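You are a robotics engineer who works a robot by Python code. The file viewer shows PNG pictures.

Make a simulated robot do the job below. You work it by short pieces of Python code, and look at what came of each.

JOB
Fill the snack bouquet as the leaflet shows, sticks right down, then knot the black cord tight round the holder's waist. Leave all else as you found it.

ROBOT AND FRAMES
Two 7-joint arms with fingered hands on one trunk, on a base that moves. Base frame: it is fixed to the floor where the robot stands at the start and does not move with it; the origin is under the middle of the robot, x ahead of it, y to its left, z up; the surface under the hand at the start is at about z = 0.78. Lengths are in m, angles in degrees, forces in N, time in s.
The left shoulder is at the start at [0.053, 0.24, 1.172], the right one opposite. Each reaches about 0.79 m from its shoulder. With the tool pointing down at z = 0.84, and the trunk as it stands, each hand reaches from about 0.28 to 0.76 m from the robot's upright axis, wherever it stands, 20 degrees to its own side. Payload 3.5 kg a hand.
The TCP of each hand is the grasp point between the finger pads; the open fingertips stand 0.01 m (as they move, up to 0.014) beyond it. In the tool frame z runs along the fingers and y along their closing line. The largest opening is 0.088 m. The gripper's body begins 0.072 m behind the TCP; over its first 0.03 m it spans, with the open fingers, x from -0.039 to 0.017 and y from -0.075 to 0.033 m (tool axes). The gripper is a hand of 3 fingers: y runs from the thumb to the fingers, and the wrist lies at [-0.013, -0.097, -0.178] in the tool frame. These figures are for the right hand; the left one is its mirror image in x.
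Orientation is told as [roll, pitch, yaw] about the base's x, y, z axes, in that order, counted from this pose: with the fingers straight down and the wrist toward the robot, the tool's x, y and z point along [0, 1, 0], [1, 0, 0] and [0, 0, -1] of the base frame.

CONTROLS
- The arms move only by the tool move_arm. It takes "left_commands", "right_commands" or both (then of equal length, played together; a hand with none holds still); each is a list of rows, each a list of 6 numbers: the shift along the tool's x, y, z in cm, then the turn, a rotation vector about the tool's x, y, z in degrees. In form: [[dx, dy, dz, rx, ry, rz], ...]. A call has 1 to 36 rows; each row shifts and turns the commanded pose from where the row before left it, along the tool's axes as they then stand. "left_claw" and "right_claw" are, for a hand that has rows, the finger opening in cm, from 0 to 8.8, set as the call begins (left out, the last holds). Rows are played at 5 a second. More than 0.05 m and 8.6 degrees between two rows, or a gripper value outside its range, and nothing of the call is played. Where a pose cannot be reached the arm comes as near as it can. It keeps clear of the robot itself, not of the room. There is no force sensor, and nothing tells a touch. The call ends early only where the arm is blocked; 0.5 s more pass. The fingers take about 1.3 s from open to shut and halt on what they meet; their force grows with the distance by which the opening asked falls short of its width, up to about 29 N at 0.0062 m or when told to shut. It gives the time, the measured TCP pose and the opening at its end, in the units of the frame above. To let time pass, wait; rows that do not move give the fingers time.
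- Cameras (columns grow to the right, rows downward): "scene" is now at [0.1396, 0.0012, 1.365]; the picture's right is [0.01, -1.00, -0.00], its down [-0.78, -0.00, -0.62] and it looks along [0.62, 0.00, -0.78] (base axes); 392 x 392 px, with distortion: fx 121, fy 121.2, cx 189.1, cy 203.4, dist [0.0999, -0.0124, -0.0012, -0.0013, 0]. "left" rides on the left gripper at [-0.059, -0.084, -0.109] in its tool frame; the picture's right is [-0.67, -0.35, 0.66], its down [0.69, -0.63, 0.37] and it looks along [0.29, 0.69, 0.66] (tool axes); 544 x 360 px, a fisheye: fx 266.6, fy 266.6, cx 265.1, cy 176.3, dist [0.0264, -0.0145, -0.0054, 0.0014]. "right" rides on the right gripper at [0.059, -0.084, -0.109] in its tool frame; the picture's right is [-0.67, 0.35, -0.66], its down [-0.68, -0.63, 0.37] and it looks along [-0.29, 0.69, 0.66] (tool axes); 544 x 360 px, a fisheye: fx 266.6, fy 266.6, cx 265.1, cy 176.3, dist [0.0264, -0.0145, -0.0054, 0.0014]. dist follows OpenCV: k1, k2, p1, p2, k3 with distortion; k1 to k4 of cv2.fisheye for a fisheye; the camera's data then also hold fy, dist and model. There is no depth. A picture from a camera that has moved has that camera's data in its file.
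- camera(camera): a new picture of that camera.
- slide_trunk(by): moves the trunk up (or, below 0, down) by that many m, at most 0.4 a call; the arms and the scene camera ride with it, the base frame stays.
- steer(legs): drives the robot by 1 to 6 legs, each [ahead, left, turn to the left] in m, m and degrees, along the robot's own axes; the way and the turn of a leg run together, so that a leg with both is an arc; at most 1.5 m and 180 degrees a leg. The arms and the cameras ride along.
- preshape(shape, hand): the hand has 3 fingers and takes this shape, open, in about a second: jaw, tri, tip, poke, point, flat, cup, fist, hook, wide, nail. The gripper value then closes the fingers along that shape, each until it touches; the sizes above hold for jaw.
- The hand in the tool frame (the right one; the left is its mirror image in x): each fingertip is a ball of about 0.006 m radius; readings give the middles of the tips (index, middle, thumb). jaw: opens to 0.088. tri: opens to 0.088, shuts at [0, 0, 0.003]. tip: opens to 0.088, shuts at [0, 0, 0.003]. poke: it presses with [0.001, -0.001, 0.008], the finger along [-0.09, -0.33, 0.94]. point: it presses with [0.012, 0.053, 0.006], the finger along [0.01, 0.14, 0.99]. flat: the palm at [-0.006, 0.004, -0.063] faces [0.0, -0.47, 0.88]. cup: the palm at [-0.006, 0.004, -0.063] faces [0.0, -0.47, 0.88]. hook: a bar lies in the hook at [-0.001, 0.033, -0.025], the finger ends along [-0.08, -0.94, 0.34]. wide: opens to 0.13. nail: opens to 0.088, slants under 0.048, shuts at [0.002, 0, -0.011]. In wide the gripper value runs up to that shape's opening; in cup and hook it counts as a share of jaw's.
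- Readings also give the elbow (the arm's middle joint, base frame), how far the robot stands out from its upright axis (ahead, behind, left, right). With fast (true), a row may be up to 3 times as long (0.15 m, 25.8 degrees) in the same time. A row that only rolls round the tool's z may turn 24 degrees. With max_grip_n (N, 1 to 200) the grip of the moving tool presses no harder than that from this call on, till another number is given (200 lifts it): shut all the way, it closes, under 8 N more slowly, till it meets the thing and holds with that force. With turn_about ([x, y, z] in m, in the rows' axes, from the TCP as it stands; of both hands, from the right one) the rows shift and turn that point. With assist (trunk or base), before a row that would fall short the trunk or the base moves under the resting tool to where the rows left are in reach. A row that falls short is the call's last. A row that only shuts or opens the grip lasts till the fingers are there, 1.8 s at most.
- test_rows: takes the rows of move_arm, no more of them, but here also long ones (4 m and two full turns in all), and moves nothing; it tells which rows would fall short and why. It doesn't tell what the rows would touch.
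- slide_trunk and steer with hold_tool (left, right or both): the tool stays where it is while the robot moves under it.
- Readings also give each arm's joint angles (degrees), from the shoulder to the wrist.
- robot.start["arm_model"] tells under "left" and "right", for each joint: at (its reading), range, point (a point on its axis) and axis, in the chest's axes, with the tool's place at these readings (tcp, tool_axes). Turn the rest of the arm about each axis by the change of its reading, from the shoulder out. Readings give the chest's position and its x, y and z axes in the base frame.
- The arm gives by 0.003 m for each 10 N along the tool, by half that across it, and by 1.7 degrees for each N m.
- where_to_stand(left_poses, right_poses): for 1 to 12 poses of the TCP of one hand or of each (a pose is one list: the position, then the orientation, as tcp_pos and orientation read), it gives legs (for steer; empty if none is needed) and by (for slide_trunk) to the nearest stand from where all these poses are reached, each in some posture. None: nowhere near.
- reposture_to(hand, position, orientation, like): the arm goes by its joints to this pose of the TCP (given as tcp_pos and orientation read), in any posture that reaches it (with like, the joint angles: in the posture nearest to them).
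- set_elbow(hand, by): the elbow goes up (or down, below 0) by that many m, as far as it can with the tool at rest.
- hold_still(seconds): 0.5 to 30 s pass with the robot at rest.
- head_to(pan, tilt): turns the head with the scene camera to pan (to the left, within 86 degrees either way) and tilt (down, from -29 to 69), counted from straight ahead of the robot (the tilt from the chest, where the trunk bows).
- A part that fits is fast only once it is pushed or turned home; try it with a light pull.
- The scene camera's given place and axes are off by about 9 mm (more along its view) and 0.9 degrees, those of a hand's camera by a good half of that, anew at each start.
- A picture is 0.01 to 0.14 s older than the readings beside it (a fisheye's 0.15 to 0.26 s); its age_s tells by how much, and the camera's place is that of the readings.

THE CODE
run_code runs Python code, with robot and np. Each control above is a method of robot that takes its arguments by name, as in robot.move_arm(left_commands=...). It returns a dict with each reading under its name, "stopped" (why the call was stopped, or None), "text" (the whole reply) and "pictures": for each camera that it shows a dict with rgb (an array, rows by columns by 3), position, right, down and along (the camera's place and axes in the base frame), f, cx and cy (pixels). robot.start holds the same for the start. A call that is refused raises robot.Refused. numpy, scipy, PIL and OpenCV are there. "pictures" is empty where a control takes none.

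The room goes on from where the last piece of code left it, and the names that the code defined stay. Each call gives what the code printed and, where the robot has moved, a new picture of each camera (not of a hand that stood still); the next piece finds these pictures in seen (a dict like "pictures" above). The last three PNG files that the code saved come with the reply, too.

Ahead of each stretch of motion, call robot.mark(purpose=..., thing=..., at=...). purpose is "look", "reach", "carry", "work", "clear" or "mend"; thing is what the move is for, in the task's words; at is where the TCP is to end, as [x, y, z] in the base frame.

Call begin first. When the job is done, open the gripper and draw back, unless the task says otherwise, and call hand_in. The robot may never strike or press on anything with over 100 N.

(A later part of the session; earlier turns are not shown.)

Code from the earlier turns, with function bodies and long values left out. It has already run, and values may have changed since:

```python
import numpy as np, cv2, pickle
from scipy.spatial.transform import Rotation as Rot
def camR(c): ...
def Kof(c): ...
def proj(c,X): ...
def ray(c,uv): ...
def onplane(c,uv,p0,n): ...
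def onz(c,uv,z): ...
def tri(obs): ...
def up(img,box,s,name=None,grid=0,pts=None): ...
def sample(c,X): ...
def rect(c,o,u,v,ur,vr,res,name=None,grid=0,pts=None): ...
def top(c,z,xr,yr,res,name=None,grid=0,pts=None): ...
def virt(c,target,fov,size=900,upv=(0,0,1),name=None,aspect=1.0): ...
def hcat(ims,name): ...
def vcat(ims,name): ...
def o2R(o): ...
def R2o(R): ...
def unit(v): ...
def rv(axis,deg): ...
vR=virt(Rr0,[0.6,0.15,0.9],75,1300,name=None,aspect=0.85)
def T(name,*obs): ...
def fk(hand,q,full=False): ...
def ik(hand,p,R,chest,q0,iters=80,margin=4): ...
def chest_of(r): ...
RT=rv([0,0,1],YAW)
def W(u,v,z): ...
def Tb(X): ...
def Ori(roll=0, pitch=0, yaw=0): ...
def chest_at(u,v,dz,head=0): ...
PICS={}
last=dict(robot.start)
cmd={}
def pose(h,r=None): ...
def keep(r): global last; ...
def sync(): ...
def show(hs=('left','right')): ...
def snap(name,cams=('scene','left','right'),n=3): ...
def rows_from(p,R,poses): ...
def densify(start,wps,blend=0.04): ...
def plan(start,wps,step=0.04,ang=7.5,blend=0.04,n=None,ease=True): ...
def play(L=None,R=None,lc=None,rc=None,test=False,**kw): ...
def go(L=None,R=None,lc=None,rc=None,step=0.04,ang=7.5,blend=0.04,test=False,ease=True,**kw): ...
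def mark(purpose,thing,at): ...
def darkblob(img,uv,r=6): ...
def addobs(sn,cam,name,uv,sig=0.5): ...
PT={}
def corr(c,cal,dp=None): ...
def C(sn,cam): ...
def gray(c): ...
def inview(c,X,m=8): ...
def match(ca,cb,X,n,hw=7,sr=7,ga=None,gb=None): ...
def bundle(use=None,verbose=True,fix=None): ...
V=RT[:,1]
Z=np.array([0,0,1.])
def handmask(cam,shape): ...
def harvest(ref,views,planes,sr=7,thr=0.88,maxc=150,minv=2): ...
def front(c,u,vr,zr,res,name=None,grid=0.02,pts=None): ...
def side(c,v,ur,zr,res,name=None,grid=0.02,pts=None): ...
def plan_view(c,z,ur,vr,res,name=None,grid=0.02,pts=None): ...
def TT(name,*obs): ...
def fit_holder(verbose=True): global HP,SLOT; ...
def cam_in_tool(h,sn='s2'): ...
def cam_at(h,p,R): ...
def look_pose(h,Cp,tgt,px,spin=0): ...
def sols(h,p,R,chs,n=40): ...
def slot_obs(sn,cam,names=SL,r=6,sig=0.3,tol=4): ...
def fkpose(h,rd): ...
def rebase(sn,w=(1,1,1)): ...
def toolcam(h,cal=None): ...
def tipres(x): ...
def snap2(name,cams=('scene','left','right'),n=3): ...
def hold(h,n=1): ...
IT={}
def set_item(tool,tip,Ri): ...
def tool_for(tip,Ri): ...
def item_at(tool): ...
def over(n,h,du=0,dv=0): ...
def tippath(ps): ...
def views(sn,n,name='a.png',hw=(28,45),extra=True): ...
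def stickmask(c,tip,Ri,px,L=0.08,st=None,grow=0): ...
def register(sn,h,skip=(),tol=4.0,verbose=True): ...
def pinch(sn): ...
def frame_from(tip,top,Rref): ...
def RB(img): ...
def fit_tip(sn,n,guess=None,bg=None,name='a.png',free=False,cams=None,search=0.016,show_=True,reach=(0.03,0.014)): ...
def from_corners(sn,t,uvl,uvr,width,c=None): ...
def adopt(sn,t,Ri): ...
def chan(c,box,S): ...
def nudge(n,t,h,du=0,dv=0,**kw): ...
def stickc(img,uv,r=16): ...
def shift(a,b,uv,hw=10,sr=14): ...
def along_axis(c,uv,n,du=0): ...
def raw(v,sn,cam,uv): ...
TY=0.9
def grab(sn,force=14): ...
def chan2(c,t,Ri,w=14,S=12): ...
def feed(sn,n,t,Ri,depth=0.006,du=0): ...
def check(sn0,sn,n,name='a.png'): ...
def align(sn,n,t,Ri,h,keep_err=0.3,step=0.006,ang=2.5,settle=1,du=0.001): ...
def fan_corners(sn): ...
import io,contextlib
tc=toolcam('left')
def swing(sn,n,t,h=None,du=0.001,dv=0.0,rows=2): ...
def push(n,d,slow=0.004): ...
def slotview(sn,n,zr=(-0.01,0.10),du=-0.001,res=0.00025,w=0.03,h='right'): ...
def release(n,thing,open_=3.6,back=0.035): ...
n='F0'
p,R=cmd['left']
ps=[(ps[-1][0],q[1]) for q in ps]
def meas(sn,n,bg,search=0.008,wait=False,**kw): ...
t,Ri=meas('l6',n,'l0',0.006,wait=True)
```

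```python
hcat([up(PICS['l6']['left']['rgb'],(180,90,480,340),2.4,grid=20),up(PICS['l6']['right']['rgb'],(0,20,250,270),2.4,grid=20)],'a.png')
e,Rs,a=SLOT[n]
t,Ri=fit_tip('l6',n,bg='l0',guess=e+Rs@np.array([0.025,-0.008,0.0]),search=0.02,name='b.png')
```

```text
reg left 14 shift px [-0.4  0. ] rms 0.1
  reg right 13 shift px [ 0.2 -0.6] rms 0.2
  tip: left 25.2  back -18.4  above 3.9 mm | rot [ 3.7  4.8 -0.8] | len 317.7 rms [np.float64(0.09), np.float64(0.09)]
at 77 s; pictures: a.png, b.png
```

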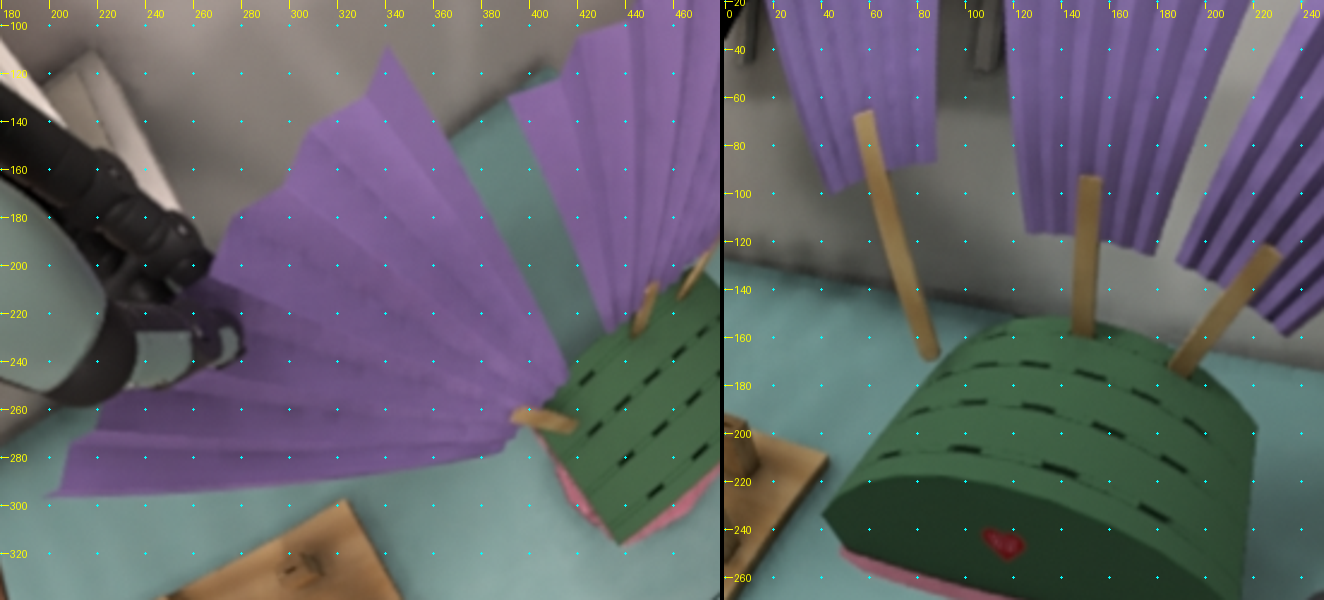

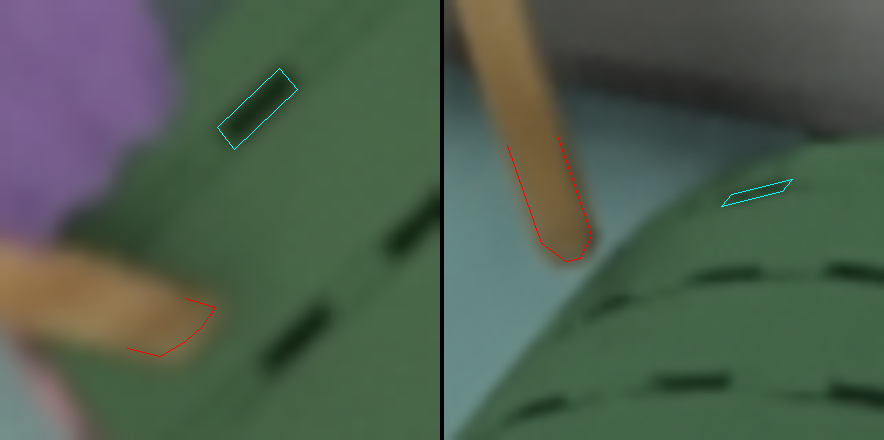

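```python
set_item(PICS['l6']['left']['tool'],t,Ri)
ps=swing('l6',n,t,0.0035,du=0.0008,rows=6)[:5]; ps=[(ps[0][0]+(swing('l6',n,t,0.0035,du=0.0008,rows=6)[-1][0]-ps[0][0]),q[1]) for q in ps]
play(L=ps)
t,Ri=meas('l7',n,'l0',0.02); print(last['left_fingertips'],last['t'],fan_corners('l7'))
```

```text
left rows 5 err mm [ 1.2  1.8 -1.7] deg [ 0.08 -0.3  -0.28] gap 0.0019
  reg left 15 shift px [-0.5 -1.8] rms 0.12
  reg right 13 shift px [ 0.2 -0.6] rms 0.14
  tip: left -1.5  back 2.3  above 1.7 mm | rot [-0.  -0.3 -0.8] | len 318.4 rms [np.float64(0.17), np.float64(0.11)]
[[-0.0054, 0.0047, 0.0031], [0.0086, 0.0045, 0.0026], [-0.0007, -0.0096, 0.0021]] 77.7 [array([203.5924, 291.5183]), array([345.1601, 109.3186])]
at 78 s; pictures: scene, left, a.png
```

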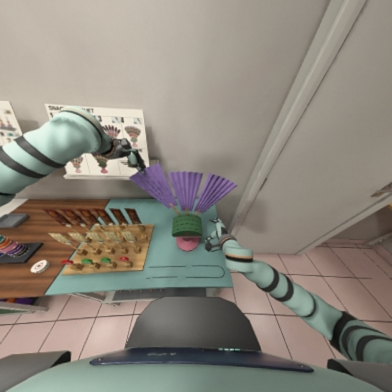

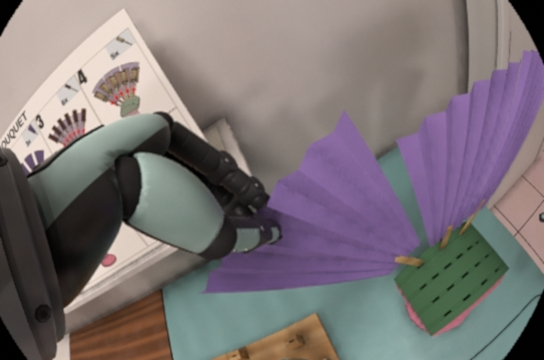

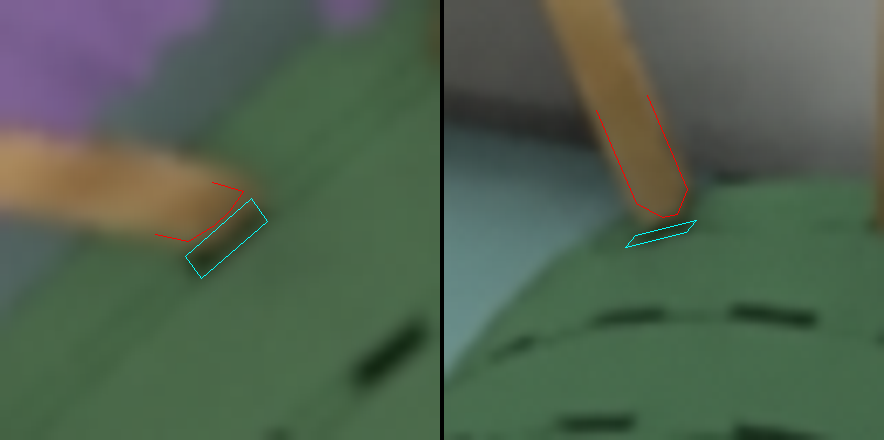

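```python
vcat([chan2(IT['cs'][h],t,Ri) for h in ('left','right')],'a.png')
def profile(c,t,Ri,zs,y=-0.001):
    uv=proj(c,t+np.array([(0,y,z) for z in zs])@Ri.T).astype(np.float32)
    v=cv2.remap(c['rgb'].astype(np.float32),uv[:,0][None],uv[:,1][None],cv2.INTER_LINEAR)[0]
    print(np.c_[zs*1000,v[:,0]-v[:,2],v[:,0]-v[:,1]].round(0).T)
profile(IT['cs']['left'],t,Ri,np.arange(-0.04,0.03,0.004)); profile(IT['cs']['right'],t,Ri,np.arange(-0.012,0.008,0.001))
```

```text
[[-40. -36. -32. -28. -24. -20. -16. -12.  -8.  -4.  -0.   4.   8.  12.  16.  20.  24.  28.]
 [ 67.  67.  67.  67.  67.  65.  61.  57.  52.  46.  39.  31.  22.  14.   8.   4.   2.   1.]
 [ 27.  27.  27.  27.  27.  26.  24.  22.  19.  15.  11.   5.  -2. -10. -16. -21. -24. -26.]]
[[-12. -11. -10.  -9.  -8.  -7.  -6.  -5.  -4.  -3.  -2.  -1.   0.   1.   2.   3.   4.   5.   6.   7.]
 [ 53.  52.  51.  50.  49.  49.  48.  47.  47.  45.  40.  32.  21.  10.   1.  -2.  -4.  -5.  -4.  -4.]
 [ 18.  18.  18.  17.  16.  17.  16.  15.  16.  15.  12.   6.  -2. -11. -19. -25. -28. -30. -31. -32.]]
at 78 s; pictures: a.png
```

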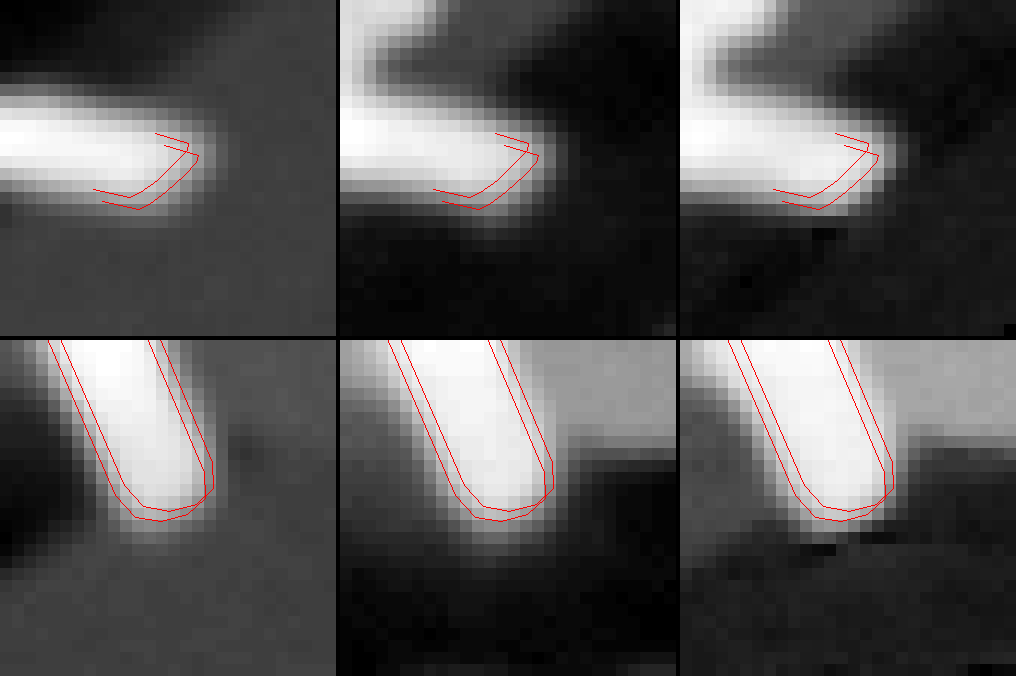

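```python
set_item(PICS['l7']['left']['tool'],t,Ri)
ps=swing('l7',n,t,None,du=0.001,rows=1); p,R=ps[-1]; ax=SLOT[n][1][:,2]
play(L=ps+[(p+ax*0.0015,R),(p+ax*0.003,R),(p+ax*0.0055,R)])
IT['probe']=((0.99,-0.06),(0.34,0)); check('l7','l8',n)
```

```text
left rows 4 err mm [-0.   1.1 -1.4] deg [-0.31 -0.02  0.02] gap 0.0019
slip px [[-2.2, -1.1, 1.0], [-0.8, -0.3, 1.0]] [[-0.0048, 0.0042, 0.0036], [0.0086, 0.0045, 0.0026], [-0.0005, -0.0085, 0.002]]
at 79 s; pictures: scene, left, a.png
```

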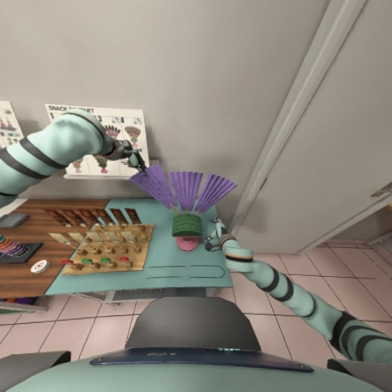

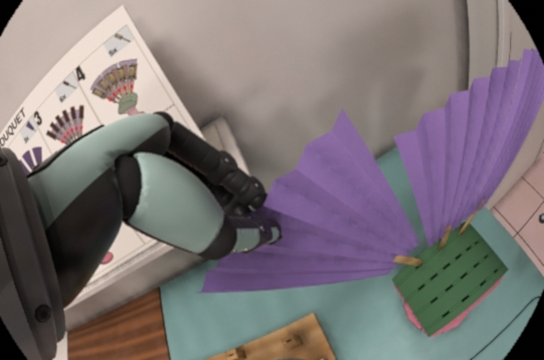

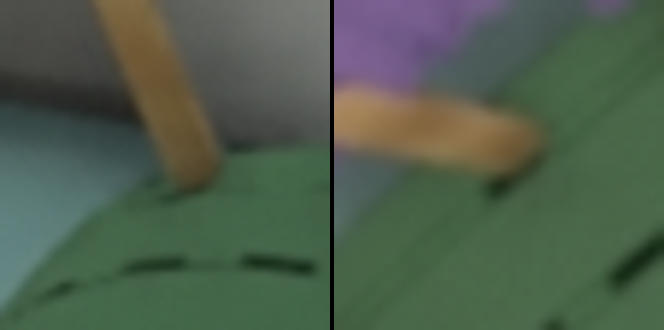

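```python
t,Ri=fit_tip('l8',n,bg='l0',search=0.008)
profile(IT['cs']['left'],t,Ri,np.arange(-0.04,0.03,0.004))
```

```text
reg left 15 shift px [ 0.3 -0. ] rms 0.13
  reg right 13 shift px [ 0.3 -0.7] rms 0.22
  tip: left -3.7  back 2.2  above 0.3 mm | rot [-0.1 -0.6 -1.1] | len 314.7 rms [np.float64(0.09), np.float64(0.08)]
[[-40. -36. -32. -28. -24. -20. -16. -12.  -8.  -4.  -0.   4.   8.  12.  16.  20.  24.  28.]
 [ 66.  66.  66.  66.  64.  62.  59.  55.  50.  44.  37.  29.  21.  13.   8.   4.   2.   1.]
 [ 26.  26.  26.  26.  25.  24.  23.  21.  18.  15.   9.   2.  -6. -13. -19. -24. -26. -28.]]
at 79 s; pictures: a.png
```

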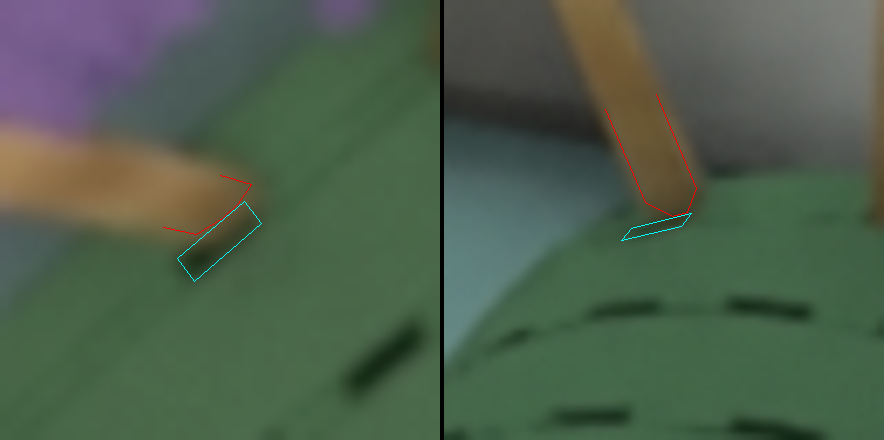

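```python
set_item(PICS['l8']['left']['tool'],t,Ri)
p,R=cmd['left']; q=swing('l8',n,t,None,du=0.0008,rows=1)[-1]; p2=p-ax*0.0045
play(L=[(p2,R),(p2,q[1]),(p2,q[1]),(p2,q[1])])
t,Ri=meas('l9',n,'l0',0.02); print(last['left_fingertips'],last['t'],fan_corners('l9'))
```

```text
left rows 4 err mm [-0.1  0.5 -1.3] deg [-0.38 -0.15 -0.05] gap 0.0019
  reg left 15 shift px [0.4 0.2] rms 0.17
  reg right 13 shift px [ 0.1 -0.6] rms 0.16
  tip: left 2.3  back 1.1  above 3.6 mm | rot [ 0.2  0.7 -1. ] | len 315.2 rms [np.float64(0.1), np.float64(0.08)]
[[-0.0048, 0.0042, 0.0036], [0.0086, 0.0045, 0.0026], [-0.0005, -0.0085, 0.002]] 79.8 [array([198.6006, 292.54  ]), array([343.1438, 108.3149])]
at 80 s; pictures: scene, left, a.png
```

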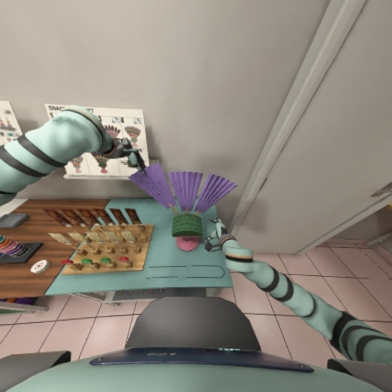

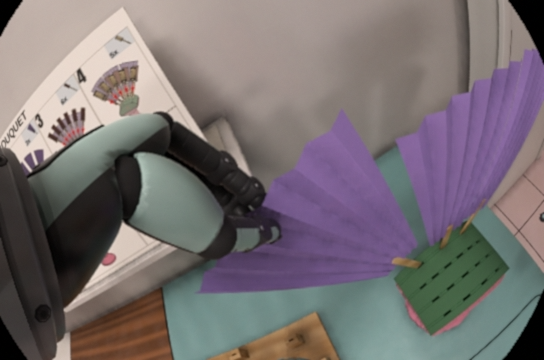

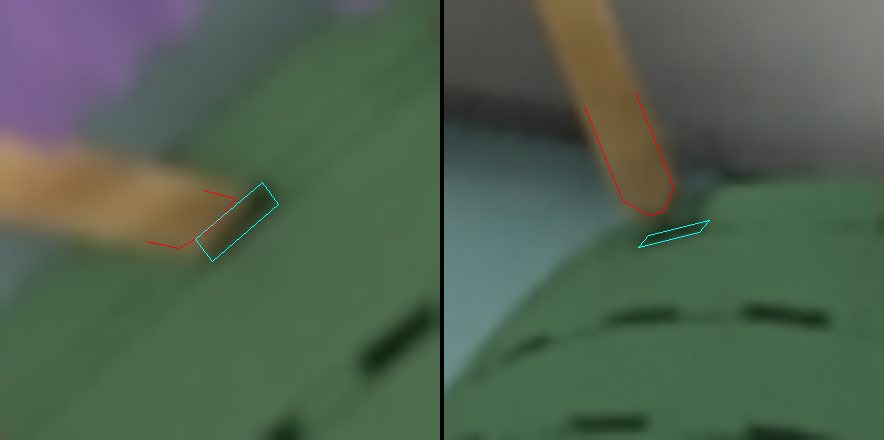

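```python
def feed(sn,n,t,Ri,du=0.0006,depth=0.004):
    set_item(PICS[sn]['left']['tool'],t,Ri); e,Rs,a=SLOT[n]; ax=Rs[:,2]; h=(e-t)@ax
    p,R=swing(sn,n,t,None,du=du,rows=1)[-1]
    play(L=[(p+ax*max(0,h-0.003),R),(p+ax*max(0,h-0.002),R),(p+ax*h,R),(p+ax*(h+depth),R)]); IT['depth']=depth
feed('l9',n,t,Ri); check('l9','l10',n)
```

```text
left rows 4 err mm [ 1.3  1.2 -0.7] deg [-0.07 -0.23  0.08] gap 0.0008
slip px [[1.2, -7.1, 0.7], [8.0, -1.0, 0.8]] [[-0.0048, 0.0042, 0.0036], [0.0092, 0.005, 0.0032], [0.0004, -0.0091, 0.0017]]
at 81 s; pictures: scene, left, a.png
```

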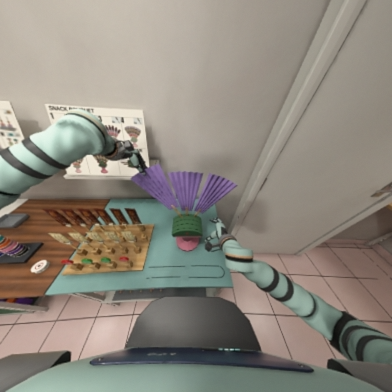

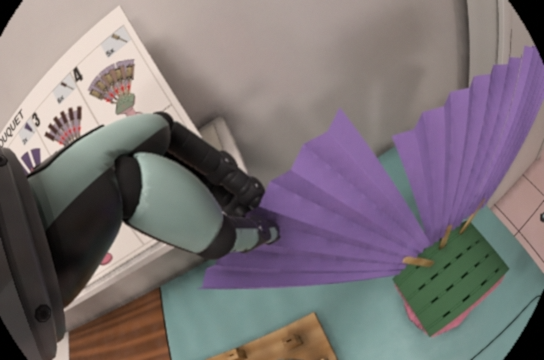

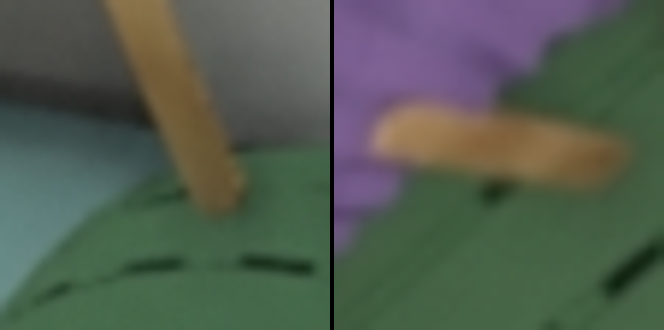

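```python
e,Rs,a=SLOT[n]
t,Ri=fit_tip('l10',n,bg='l0',guess=e+Rs@np.array([-0.010,-0.012,0.0]),search=0.015,show_=False)
set_item(PICS['l10']['left']['tool'],t,Ri)
mark('mend','left fan',cmd['left'][0]-ax*0.005)
p,R=cmd['left']; qs=swing('l10',n,t,None,du=0.0,rows=3); p2=p-ax*0.0055
play(L=[(p2,R),(p2,qs[0][1]),(p2,qs[-1][1]),(p2,qs[-1][1]),(p2,qs[-1][1])])
t,Ri=meas('l11',n,'l0',0.025); print(last['left_fingertips'],last['t'],fan_corners('l11'))
```

```text
reg left 15 shift px [-0.2  0.5] rms 0.15
  reg right 13 shift px [-0.1 -0.6] rms 0.16
  tip: left -15.2  back -10.5  above -0.8 mm | rot [ 2.5 -2.6 -1.1] | len 313.9 rms [np.float64(0.08), np.float64(0.08)]
left rows 5 err mm [ 1.6  1.2 -0.8] deg [-0.31 -0.02 -0.33] gap 0.0014
  reg left 15 shift px [-0.7  1.9] rms 0.09
  reg right 13 shift px [ 0.3 -0.6] rms 0.18
  tip: left 10.5  back 5.5  above 2.7 mm | rot [-0.5  2.1 -0.9] | len 314.6 rms [np.float64(0.06), np.float64(0.09)]
[[-0.0048, 0.0042, 0.0036], [0.0092, 0.005, 0.0032], [-0.0005, -0.0092, 0.0019]] 82.1 [array([196.6012, 288.5416]), array([343.0967, 109.3067])]
at 82 s; pictures: scene, left, a.png
```

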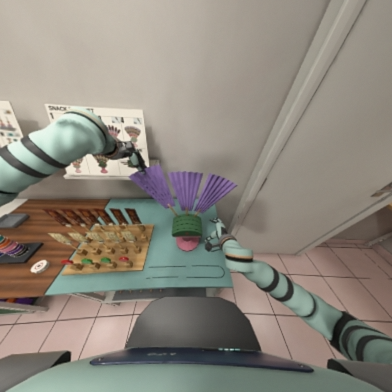

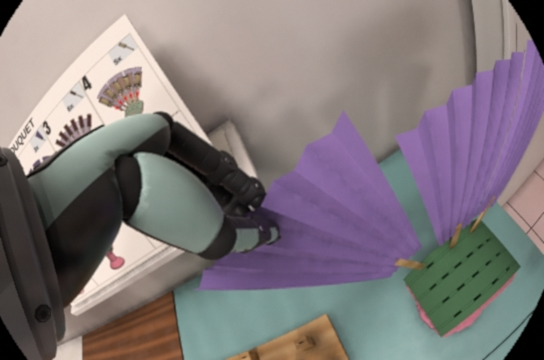

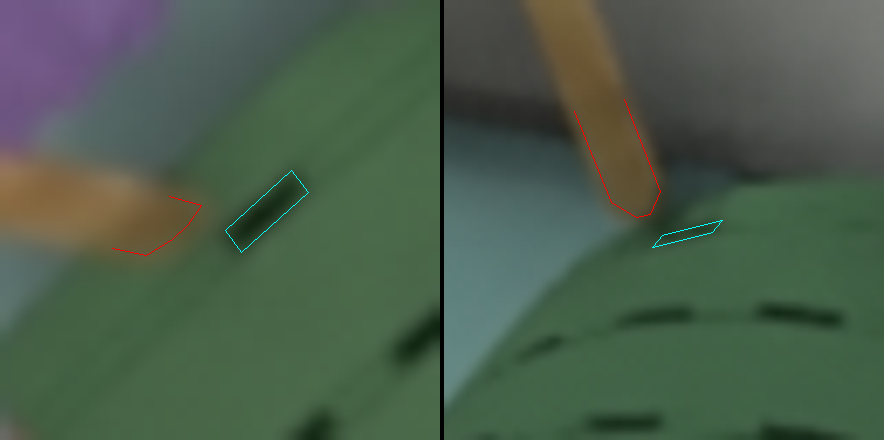

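```python
mark('carry','left fan',over(n,-0.04)[0])
set_item(PICS['l11']['left']['tool'],t,Ri)
qs=swing('l11',n,t,0.003,du=0.0007,rows=3); p2=qs[-1][0]
play(L=[(p2,qs[0][1]),(p2,qs[-1][1]),(p2,qs[-1][1]),(p2,qs[-1][1])])
t,Ri=meas('l12',n,'l0',0.02); print(last['left_fingertips'],last['t'],fan_corners('l12'))
profile(IT['cs']['left'],t,Ri,np.arange(-0.04,0.03,0.004))
```

```text
left rows 4 err mm [ 2.6 -1.1 -1.4] deg [-0.21 -0.26  0.09] gap 0.0014
  reg left 15 shift px [ 0.2 -0.3] rms 0.09
  reg right 13 shift px [ 0.2 -0.6] rms 0.14
  tip: left 4.4  back 2.0  above 2.6 mm | rot [ 0.2  1.2 -1.2] | len 314.6 rms [np.float64(0.09), np.float64(0.07)]
[[-0.0048, 0.0042, 0.0036], [0.0092, 0.005, 0.0032], [-0.0005, -0.0092, 0.0019]] 83.2 [array([196.5975, 288.532 ]), array([345.1324, 110.3126])]
[[-40. -36. -32. -28. -24. -20. -16. -12.  -8.  -4.  -0.   4.   8.  12.  16.  20.  24.  28.]
 [ 65.  64.  64.  62.  61.  59.  57.  54.  49.  43.  35.  26.  18.  11.   6.   3.   2.   1.]
 [ 25.  25.  24.  23.  23.  22.  21.  19.  16.  13.   8.   2.  -5. -12. -18. -22. -25. -27.]]
at 83 s; pictures: scene, a.png
```

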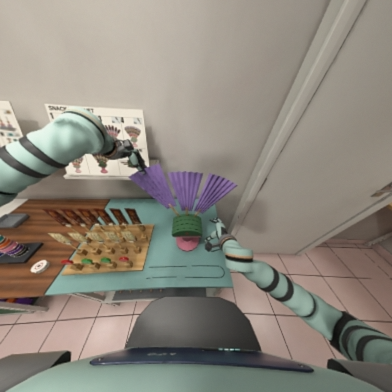

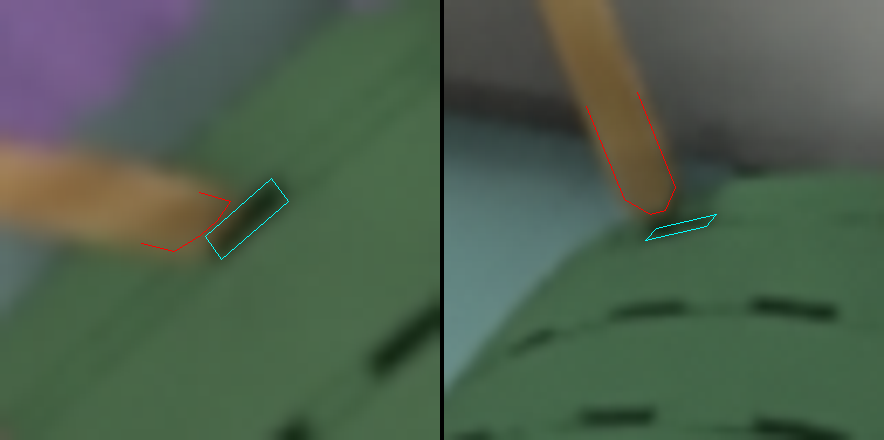

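```python
sv=dict(IT); e,Rs,a=SLOT[n]
for sn,g_ in (('l3',(-2.2,16.4,1.9)),('l4',(2,6.2,4.1)),('l5',(-2.4,-1.2,2.7)),('l6',(25.2,-18.4,3.9)),('l7',(-1.5,2.3,1.7)),('l8',(-3.7,2.2,0.3)),('l9',(2.3,1.1,3.6)),('l10',(-15.2,-10.5,-.8)),('l11',(10.5,5.5,2.7)),('l12',(4.4,2,2.6))):
    with contextlib.redirect_stdout(io.StringIO()): tt,_=fit_tip(sn,n,bg='l0',guess=e+Rs@(np.array(g_)*[1,1,-1])/1000,search=0,show_=False)
    c=IT['cs']['left']; y=(tt-c['position'])@camR(c); tl=tc['position']+camR(tc)@y; tool=PICS[sn]['left']['tool']
    print(sn,PICS[sn]['read']['t'],'tip px',proj(c,tt).round(1),'seen',((tt-e)@Rs*1000).round(1),'by readings',((tool[0]+tool[1]@tl-e)@Rs*1000).round(1),PICS[sn]['read']['left_joint angles'])
IT.update(sv)
```

```text
l3 74.0 tip px [425.6 247.1] seen [-2.2 16.4 -1.9] by readings [-1.3 17.5 -3.6] [66.6, 64.7, -40.4, 106.8, 94.8, -91.9, 87.4]
l4 75.3 tip px [425.  247.5] seen [ 2.   6.2 -4.1] by readings [ 1.2  2.  -4.2] [68.3, 64.1, -41.1, 104.3, 98.8, -93.7, 85.7]
l5 76.2 tip px [425.3 247.4] seen [-2.4 -1.2 -2.7] by readings [-1.9 -1.8 -3.3] [68.1, 64.0, -41.0, 103.9, 99.3, -93.4, 85.2]
l6 76.7 tip px [418.2 267.8] seen [ 25.2 -18.4  -3.9] by readings [ 25.6 -18.1  -4.8] [68.1, 64.0, -41.0, 103.9, 99.3, -93.5, 85.2]
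l7 77.7 tip px [419.7 263.3] seen [-1.5  2.3 -1.7] by readings [-2.5  4.8 -2.8] [63.9, 65.6, -38.0, 106.9, 95.0, -87.6, 85.9]
l8 79.0 tip px [419.4 262.7] seen [-3.7  2.2 -0.3] by readings [-4.2  1.8 -1. ] [63.8, 65.1, -38.5, 106.7, 94.9, -87.6, 86.1]
l9 79.8 tip px [417.9 265. ] seen [ 2.3  1.1 -3.6] by readings [ 1.8  0.4 -4.6] [64.6, 65.2, -38.7, 106.3, 95.7, -88.4, 86.0]
l10 81.1 tip px [430.8 263.8] seen [-15.1 -10.5   0.8] by readings [-14.5 -10.9  -0.2] [64.2, 64.7, -39.0, 106.4, 94.6, -87.9, 86.2]
l11 82.1 tip px [421.9 266.6] seen [10.5  5.5 -2.7] by readings [12.7  4.  -4. ] [65.3, 65.0, -39.9, 107.6, 93.0, -89.6, 87.4]
l12 83.2 tip px [420.5 267.3] seen [ 4.4  2.  -2.6] by readings [ 3.8  2.1 -3.5] [64.7, 65.2, -39.1, 107.2, 94.0, -88.4, 87.1]
at 83 s; pictures: none, as the robot has not moved
```

```python
set_item(PICS['l12']['left']['tool'],t,Ri); h=(e-t)@ax
p,R=swing('l12',n,t,None,du=0.0007,dv=-0.0008,rows=1)[-1]
play(L=[(p,R),(p+ax*0.001,R),(p+ax*h,R),(p+ax*(h+0.003),R)])
check('l12','l13',n)
```

```text
left rows 4 err mm [ 0.6  1.3 -0.6] deg [-0.06 -0.39 -0.37] gap 0.0014
slip px [[0.2, -0.2, 1.0], [-0.4, 0.1, 0.9]] [[-0.0048, 0.0042, 0.0036], [0.0092, 0.005, 0.0032], [-0.0005, -0.0092, 0.0019]]
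at 84 s; pictures: scene, left, a.png
```

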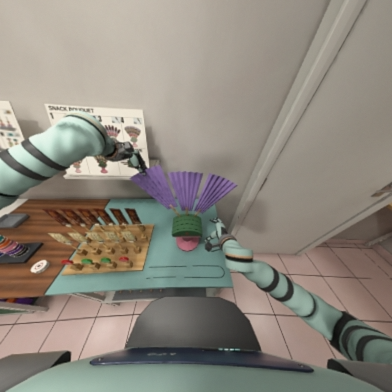

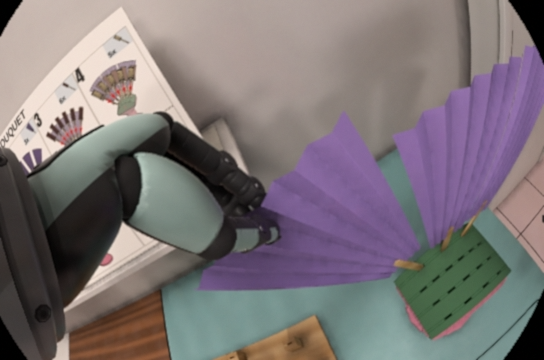

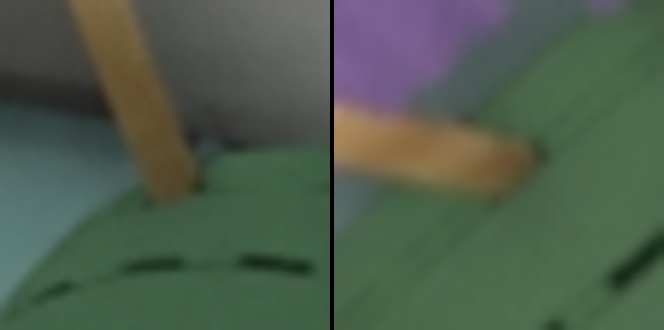

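```python
mark('work','left fan, stick right down',cmd['left'][0]+ax*0.04)
push(n,0.042)
s=snap2('l14',('left','right'),n=2); print(shift(PICS['l13']['left'],s['left'],(335,130)),last['left_fingertips'])
hcat([slotview('l14',k) for k in ('F0','F1','F2')],'a.png')
# bars: measure their tops
c=C('l0','left')
hcat([front(C(*v),-0.004,(0.24,0.66),(0.94,1.12),0.0006,grid=0.01*2) for v in (('s0','right'),('s1','left'))],'b.png')
for nme in PT:
    pass
B=np.array([Tb(p) for k,p in PT.items() if k.startswith('bar')]); print(B[np.lexsort((B[:,2],(B[:,1]/0.02).round()))].round(3).tolist())
```

```text
left rows 6 err mm [ 1.6 -1.  -0.4] deg [-0.26 -0.4  -0.28] gap 0.0013
[-5.9544 -3.7505  0.9519] [[-0.0048, 0.0042, 0.0036], [0.0092, 0.0044, 0.0025], [-0.0005, -0.0092, 0.0019]]
[[-0.001, 0.263, 0.969], [-0.003, 0.29, 0.971], [-0.003, 0.347, 0.972], [-0.004, 0.361, 0.972], [-0.01, 0.354, 1.046], [-0.006, 0.359, 1.074], [-0.006, 0.36, 1.076], [-0.005, 0.374, 0.974], [-0.004, 0.399, 0.97], [-0.003, 0.4, 0.97], [-0.004, 0.4, 1.089], [-0.005, 0.398, 1.092], [-0.005, 0.414, 0.972], [-0.004, 0.413, 0.974], [-0.011, 0.428, 1.04], [-0.009, 0.414, 1.055], [-0.005, 0.412, 1.073], [-0.007, 0.426, 1.074], [-0.006, 0.428, 1.075], [-0.002, 0.442, 1.088], [-0.002, 0.444, 1.091], [-0.002, 0.443, 1.092], [-0.006, 0.467, 0.972], [-0.005, 0.467, 0.974], [-0.005, 0.467, 1.092], [-0.006, 0.481, 0.972], [-0.011, 0.482, 1.053], [-0.007, 0.494, 0.969], [-0.007, 0.496, 0.973], [-0.006, 0.495, 0.977], [-0.012, 0.497, 1.041], [-0.009, 0.496, 1.075], [-0.003, 0.511, 1.09], [-0.004, 0.512, 1.091], [-0.003, 0.513, 1.091], [-0.006, 0.537, 0.971], [-0.006, 0.536, 1.091], [-0.007, 0.533, 1.091], [-0.007, 0.534, 1.092], [-0.008, 0.63, 0.969]]
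at 86 s; pictures: scene, left, a.png, b.png
```

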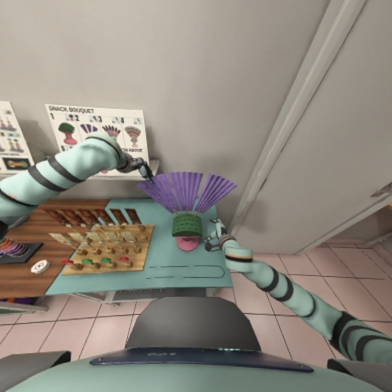

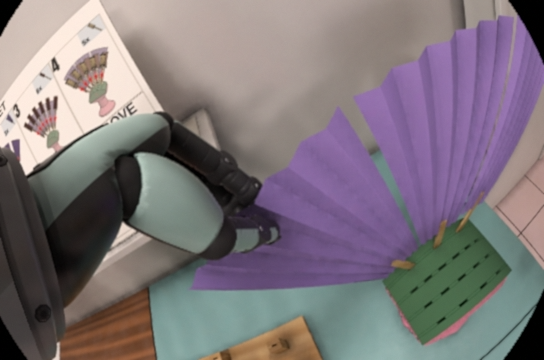

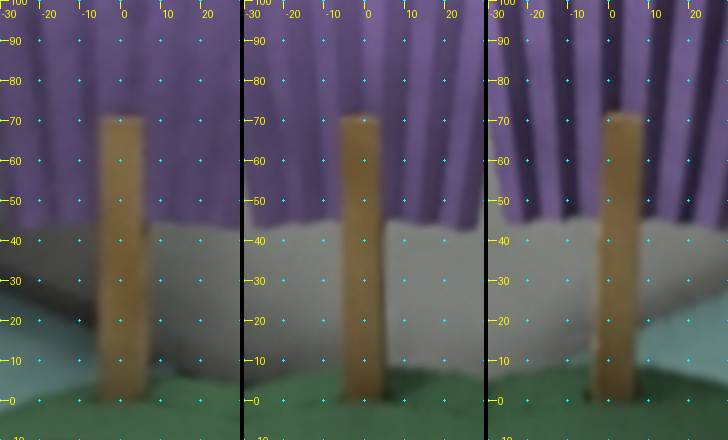

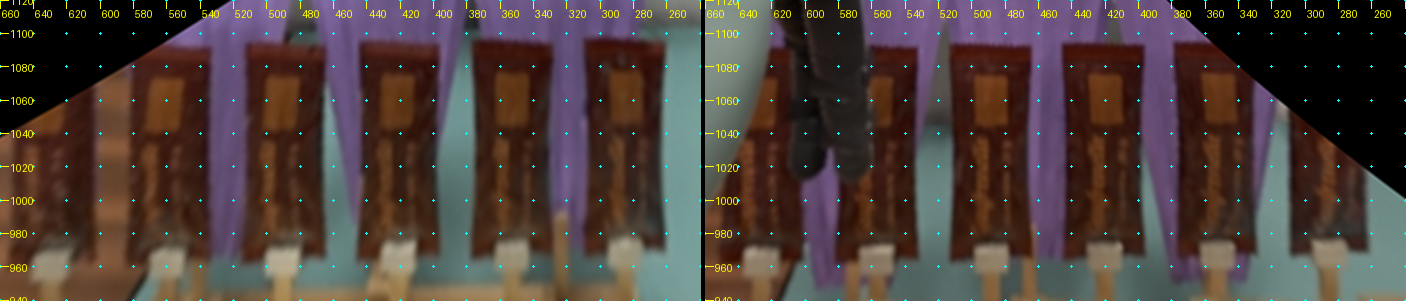

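```python
ims=[]
for sn in ('s8','s4','s2'):
    c=dict(toolcam('left')); c['rgb']=np.clip(PICS[sn]['left']['rgb'].astype(float)**0.7*255**0.3,0,255).astype(np.uint8)
    ims.append(rect(c,[-0.005,0,0],[0,1,0],[0,0,1],(-0.06,0.08),(-0.11,0.03),0.0003,grid=0.01))
hcat(ims,'a.png')
c=PICS['m2']['left']; hcat([up(PICS['m2']['left']['rgb'],(474,215,544,300),6),up(PICS['l14']['scene']['rgb'],(100,135,170,195),8),up(PICS['s7']['scene']['rgb'],(70,155,140,215),8)],'b.png')
```

```text
Traceback (most recent call last):
  File "code82", line 7, in <module>
    c=PICS['m2']['left']; hcat([up(PICS['m2']['left']['rgb'],(474,215,544,300),6),up(PICS['l14']['scene']['rgb'],(100,135,170,195),8),up(PICS['s7']['scene']['rgb'],(70,155,140,215),8)],'b.png')
                                                                                     ~~~~~~~~~~~^^^^^^^^^
KeyError: 'scene'
at 86 s; pictures: a.png
```

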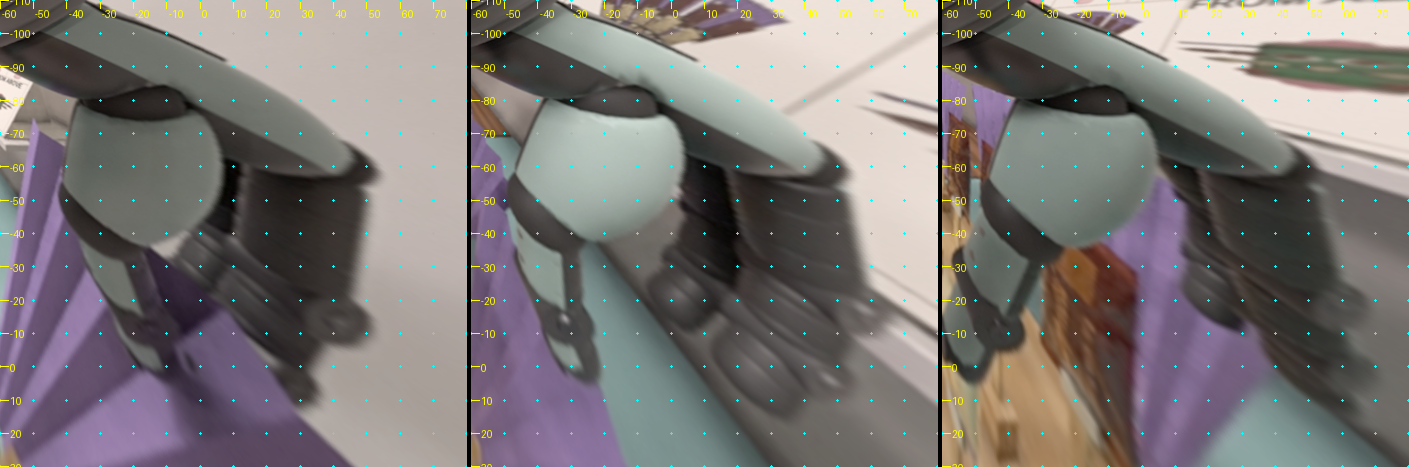

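```python
TT('bar6 topright',('s0','right',raw(vR,'s0','right',(1047,381))),('s4','left',(428.3,298.3)))
p,R=release('F0','left fan',open_=3.2,back=0.03)
BARV=[0.625,0.557,0.489,0.421,0.353,0.286]
def baru(v): return -0.0012-(v-0.286)*0.0157
g=(W(baru(0.286),0.286,1.066),Ori(-10,15,TY))
mark('reach','first wafer bar',g[0])
wps=[(p+Z*0.012+V*0.02,R),(W(0.01,0.27,1.19),Ori(-12,10,TY)),(g[0]+Z*0.06,g[1]),g]
ps=plan(cmd['left'],wps,step=0.04,blend=0.03); play(L=ps+[ps[-1]])
s=snap2('b5_0'); show(('left',))
c=C('b5_0','left'); up(c['rgb'],(180,100,460,360),3,'a.png',grid=20,pts=[proj(c,W(baru(0.286),0.286+d,1.093)) for d in(-0.0235,0,0.0235)])
```

```text
bar6 topright [-0.0017  0.2608  1.0941] [array([0.2, 0.1]), array([-0.5,  0.3])]
left rows 4 err mm [ 0.6 -2.3 -1.2] deg [-0.26 -0.4  -0.38] gap 0.0288
left rows 9 err mm [ 2.6 -1.1 -2.7] deg [-0.43 -0.16 -0.38] gap 0.0302
left uvz [0.0014 0.2849 1.0633] rpy(table) [-10.8 -14.9   3.3] gap 0.0302 q [20.6, 69.6, -32.5, 117.4, 44.3, -55.8, 79.4] elb [-0.37  0.5   1.23]
t 89.3 stopped None
at 89 s; pictures: scene, left, a.png
```

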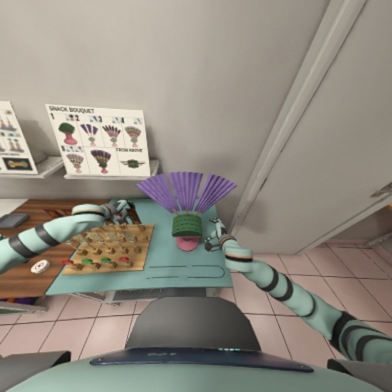

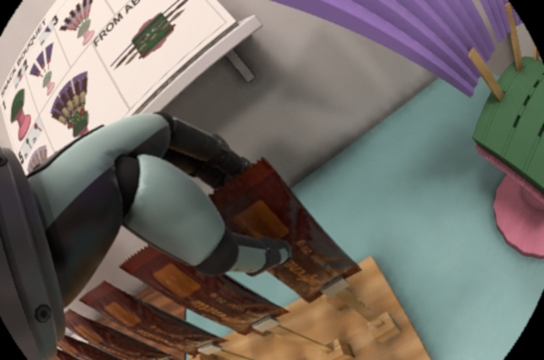

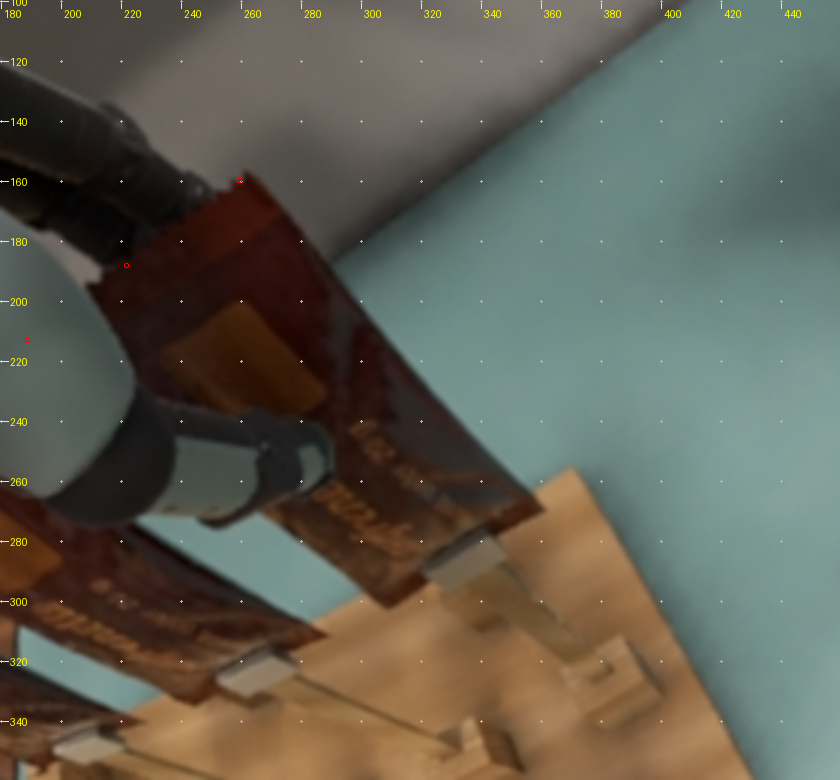

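```python
def recal(dp,dr):
    p,R=cmd['left']; cmd['left']=(p+RT@np.array(dp)/1000,Rot.from_rotvec(RT@np.radians(dr)).as_matrix()@R)
recal((2.0,-1.3,-1.8),(-0.33,-0.28,-0.33))
g=(W(-0.0015,0.2853,1.0645),Ori(-10,15,TY))
play(L=[g,g],lc=0,max_grip_n=10)
s=snap2('b5_1',('left',),n=1); print(last['left_fingertips'],last['t'])
p,R=cmd['left']; n='B5'
set_item(cmd['left'],W(-0.0015,0.2855,0.794),Ori(0,0,TY))
mark('carry','first wafer bar',over(n,-0.04)[0])
up_=[(p+Z*z,R) for z in (0.004,0.014,0.028,0.044,0.06,0.065,0.065)]
play(L=up_)
s=snap2('b5_2',('left',),n=1); print(last['left_fingertips'],last['t'])
hcat([up(PICS[k]['left']['rgb'],(200,130,420,350),2.1,grid=20) for k in ('b5_0','b5_1','b5_2')],'a.png')
```

```text
left rows 2 err mm [-0.2  0.7  0.6] deg [ 0.05 -0.03  0.05] gap 0.0065
[[-0.0044, 0.0107, 0.0041], [0.009, 0.0113, 0.0037], [-0.0001, -0.0141, 0.0025]] 90.2
left rows 7 err mm [ 0.7  2.9 -2.1] deg [ 0.05 -0.03  0.05] gap 0.0091
[[-0.0057, 0.0095, 0.0037], [0.0096, 0.0105, 0.0026], [0.0004, -0.0125, 0.002]] 91.9
at 92 s; pictures: scene, left, a.png
```

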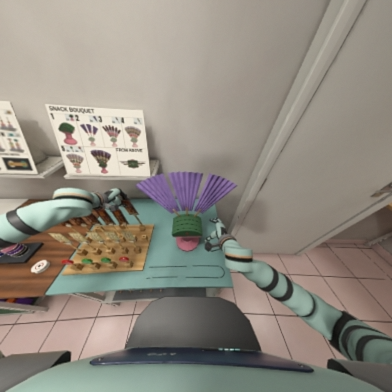

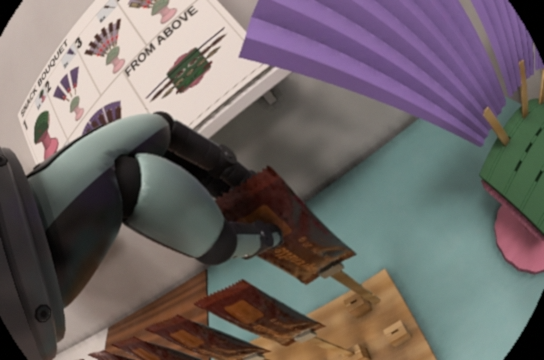

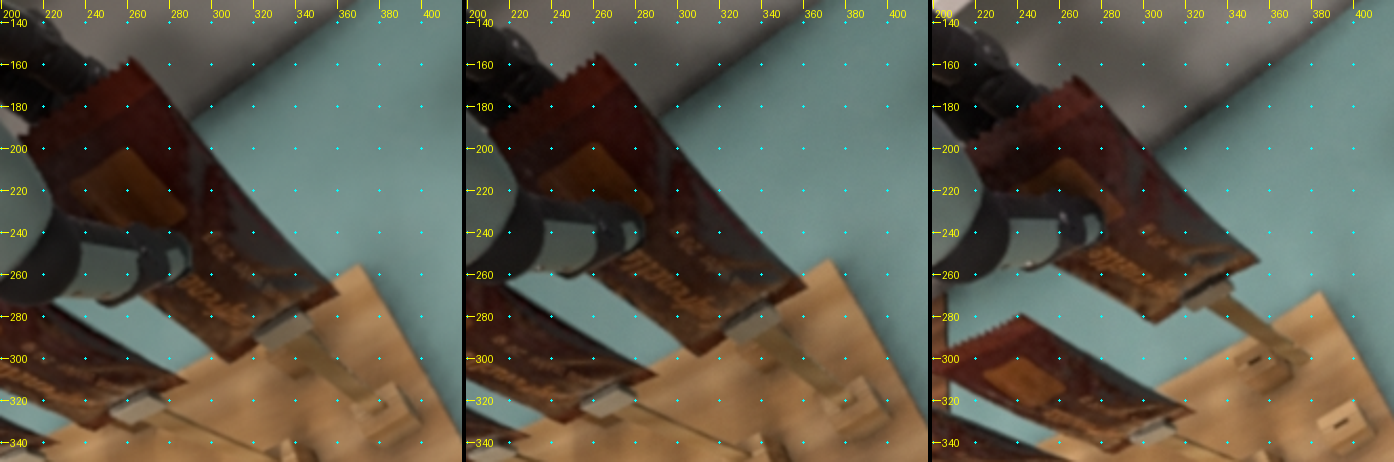

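```python
def tip_from_left(uv,L):
    tc=toolcam('left'); d=ray(tc,uv); o=tc['position']; b=o@d; return o+d*(-b+np.sqrt(b*b-o@o+L*L))
tl=tip_from_left((377,300),0.274); print(tl,IT['t'],np.degrees(np.arcsin(-tl[1]/0.274)),np.degrees(np.arctan2(tl[0],tl[2])))
c=dict(toolcam('left')); c['rgb']=PICS['b5_2']['left']['rgb']
z_=unit(tl); x_=unit(np.cross([0,1,0],z_)); 
a=rect(c,[0,0,0],-x_,z_,(-0.05,0.05),(-0.05,0.30),0.0006,grid=0.02)
c1=dict(c); c1['rgb']=PICS['b5_1']['left']['rgb']; z1=unit(IT['t']); x1=unit(np.cross([0,1,0],z1))
hcat([rect(c1,[0,0,0],-x1,z1,(-0.05,0.05),(-0.05,0.30),0.0006,grid=0.02),a,up(PICS['b5_2']['left']['rgb'],(340,270,400,330),9,grid=10)],'a.png')
```

```text
[ 0.0439 -0.0279  0.269 ] [ 0.0472 -0.0689  0.2573] 5.839782795657635 9.257583078617357
at 92 s; pictures: a.png
```

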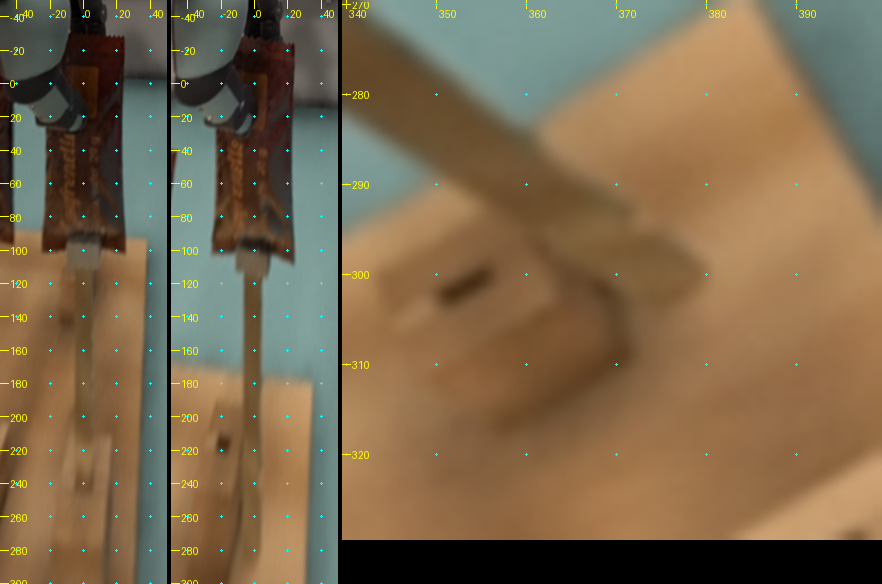

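```python
IT['t']=tl; IT['R']=np.stack([x_,np.cross(z_,x_),z_],1)
wps=[tool_for(W(-0.012,0.245,0.93),Ori(0,0,TY)),tool_for(W(-0.018,0.13,1.02),Ori(5,0,TY)),tool_for(W(-0.005,0.0,1.025),Ori(22,0,TY)),over(n,0.02,du=-0.006)]
ps=plan(cmd['left'],wps,step=0.035,blend=0.05); ps+=[ps[-1]]*2; tippath(ps[::2]); r=play(L=ps,test=True)
if 'every row' in r['text']:
    play(L=ps)
    t,Ri=meas('b5_3',n,'b5_0',0.03); print(last['left_fingertips'],last['t'])
```

```text
[[ 0.032  0.276  0.871 -0.003  0.278  1.143]
 [-0.003  0.245  0.922 -0.011  0.245  1.196]
 [-0.014  0.2    0.965 -0.014  0.191  1.238]
 [-0.017  0.153  1.001 -0.016  0.133  1.275]
 [-0.016  0.106  1.019 -0.015  0.067  1.29 ]
 [-0.011  0.064  1.02  -0.01  -0.001  1.286]
 [-0.007  0.021  1.022 -0.006 -0.069  1.281]
 [-0.    -0.017  1.012  0.001 -0.134  1.259]
 [ 0.007 -0.047  0.992  0.01  -0.188  1.227]
 [ 0.009 -0.055  0.987  0.011 -0.201  1.219]]
TEST 20 left hand would fall short: row 17, 18 (row 17: the arm would meet the robot's body; short by 0.011 m and 1.0 degrees; no clear posture reaches the last pose from here; it does with the base 0.0 m ahead and -0.1 to the left; it does with the tool turned by [-9.0, -10.0, -5.0] degrees about the base axes; with assist the robot looks for a place from which the rows are in reach)
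left fingertips at the last pose, as now bent (base frame): [[0.7, -0.486, 1.212], [0.7, -0.472, 1.219], [0.678, -0.483, 1.214]]
at 92 s; pictures: scene
```

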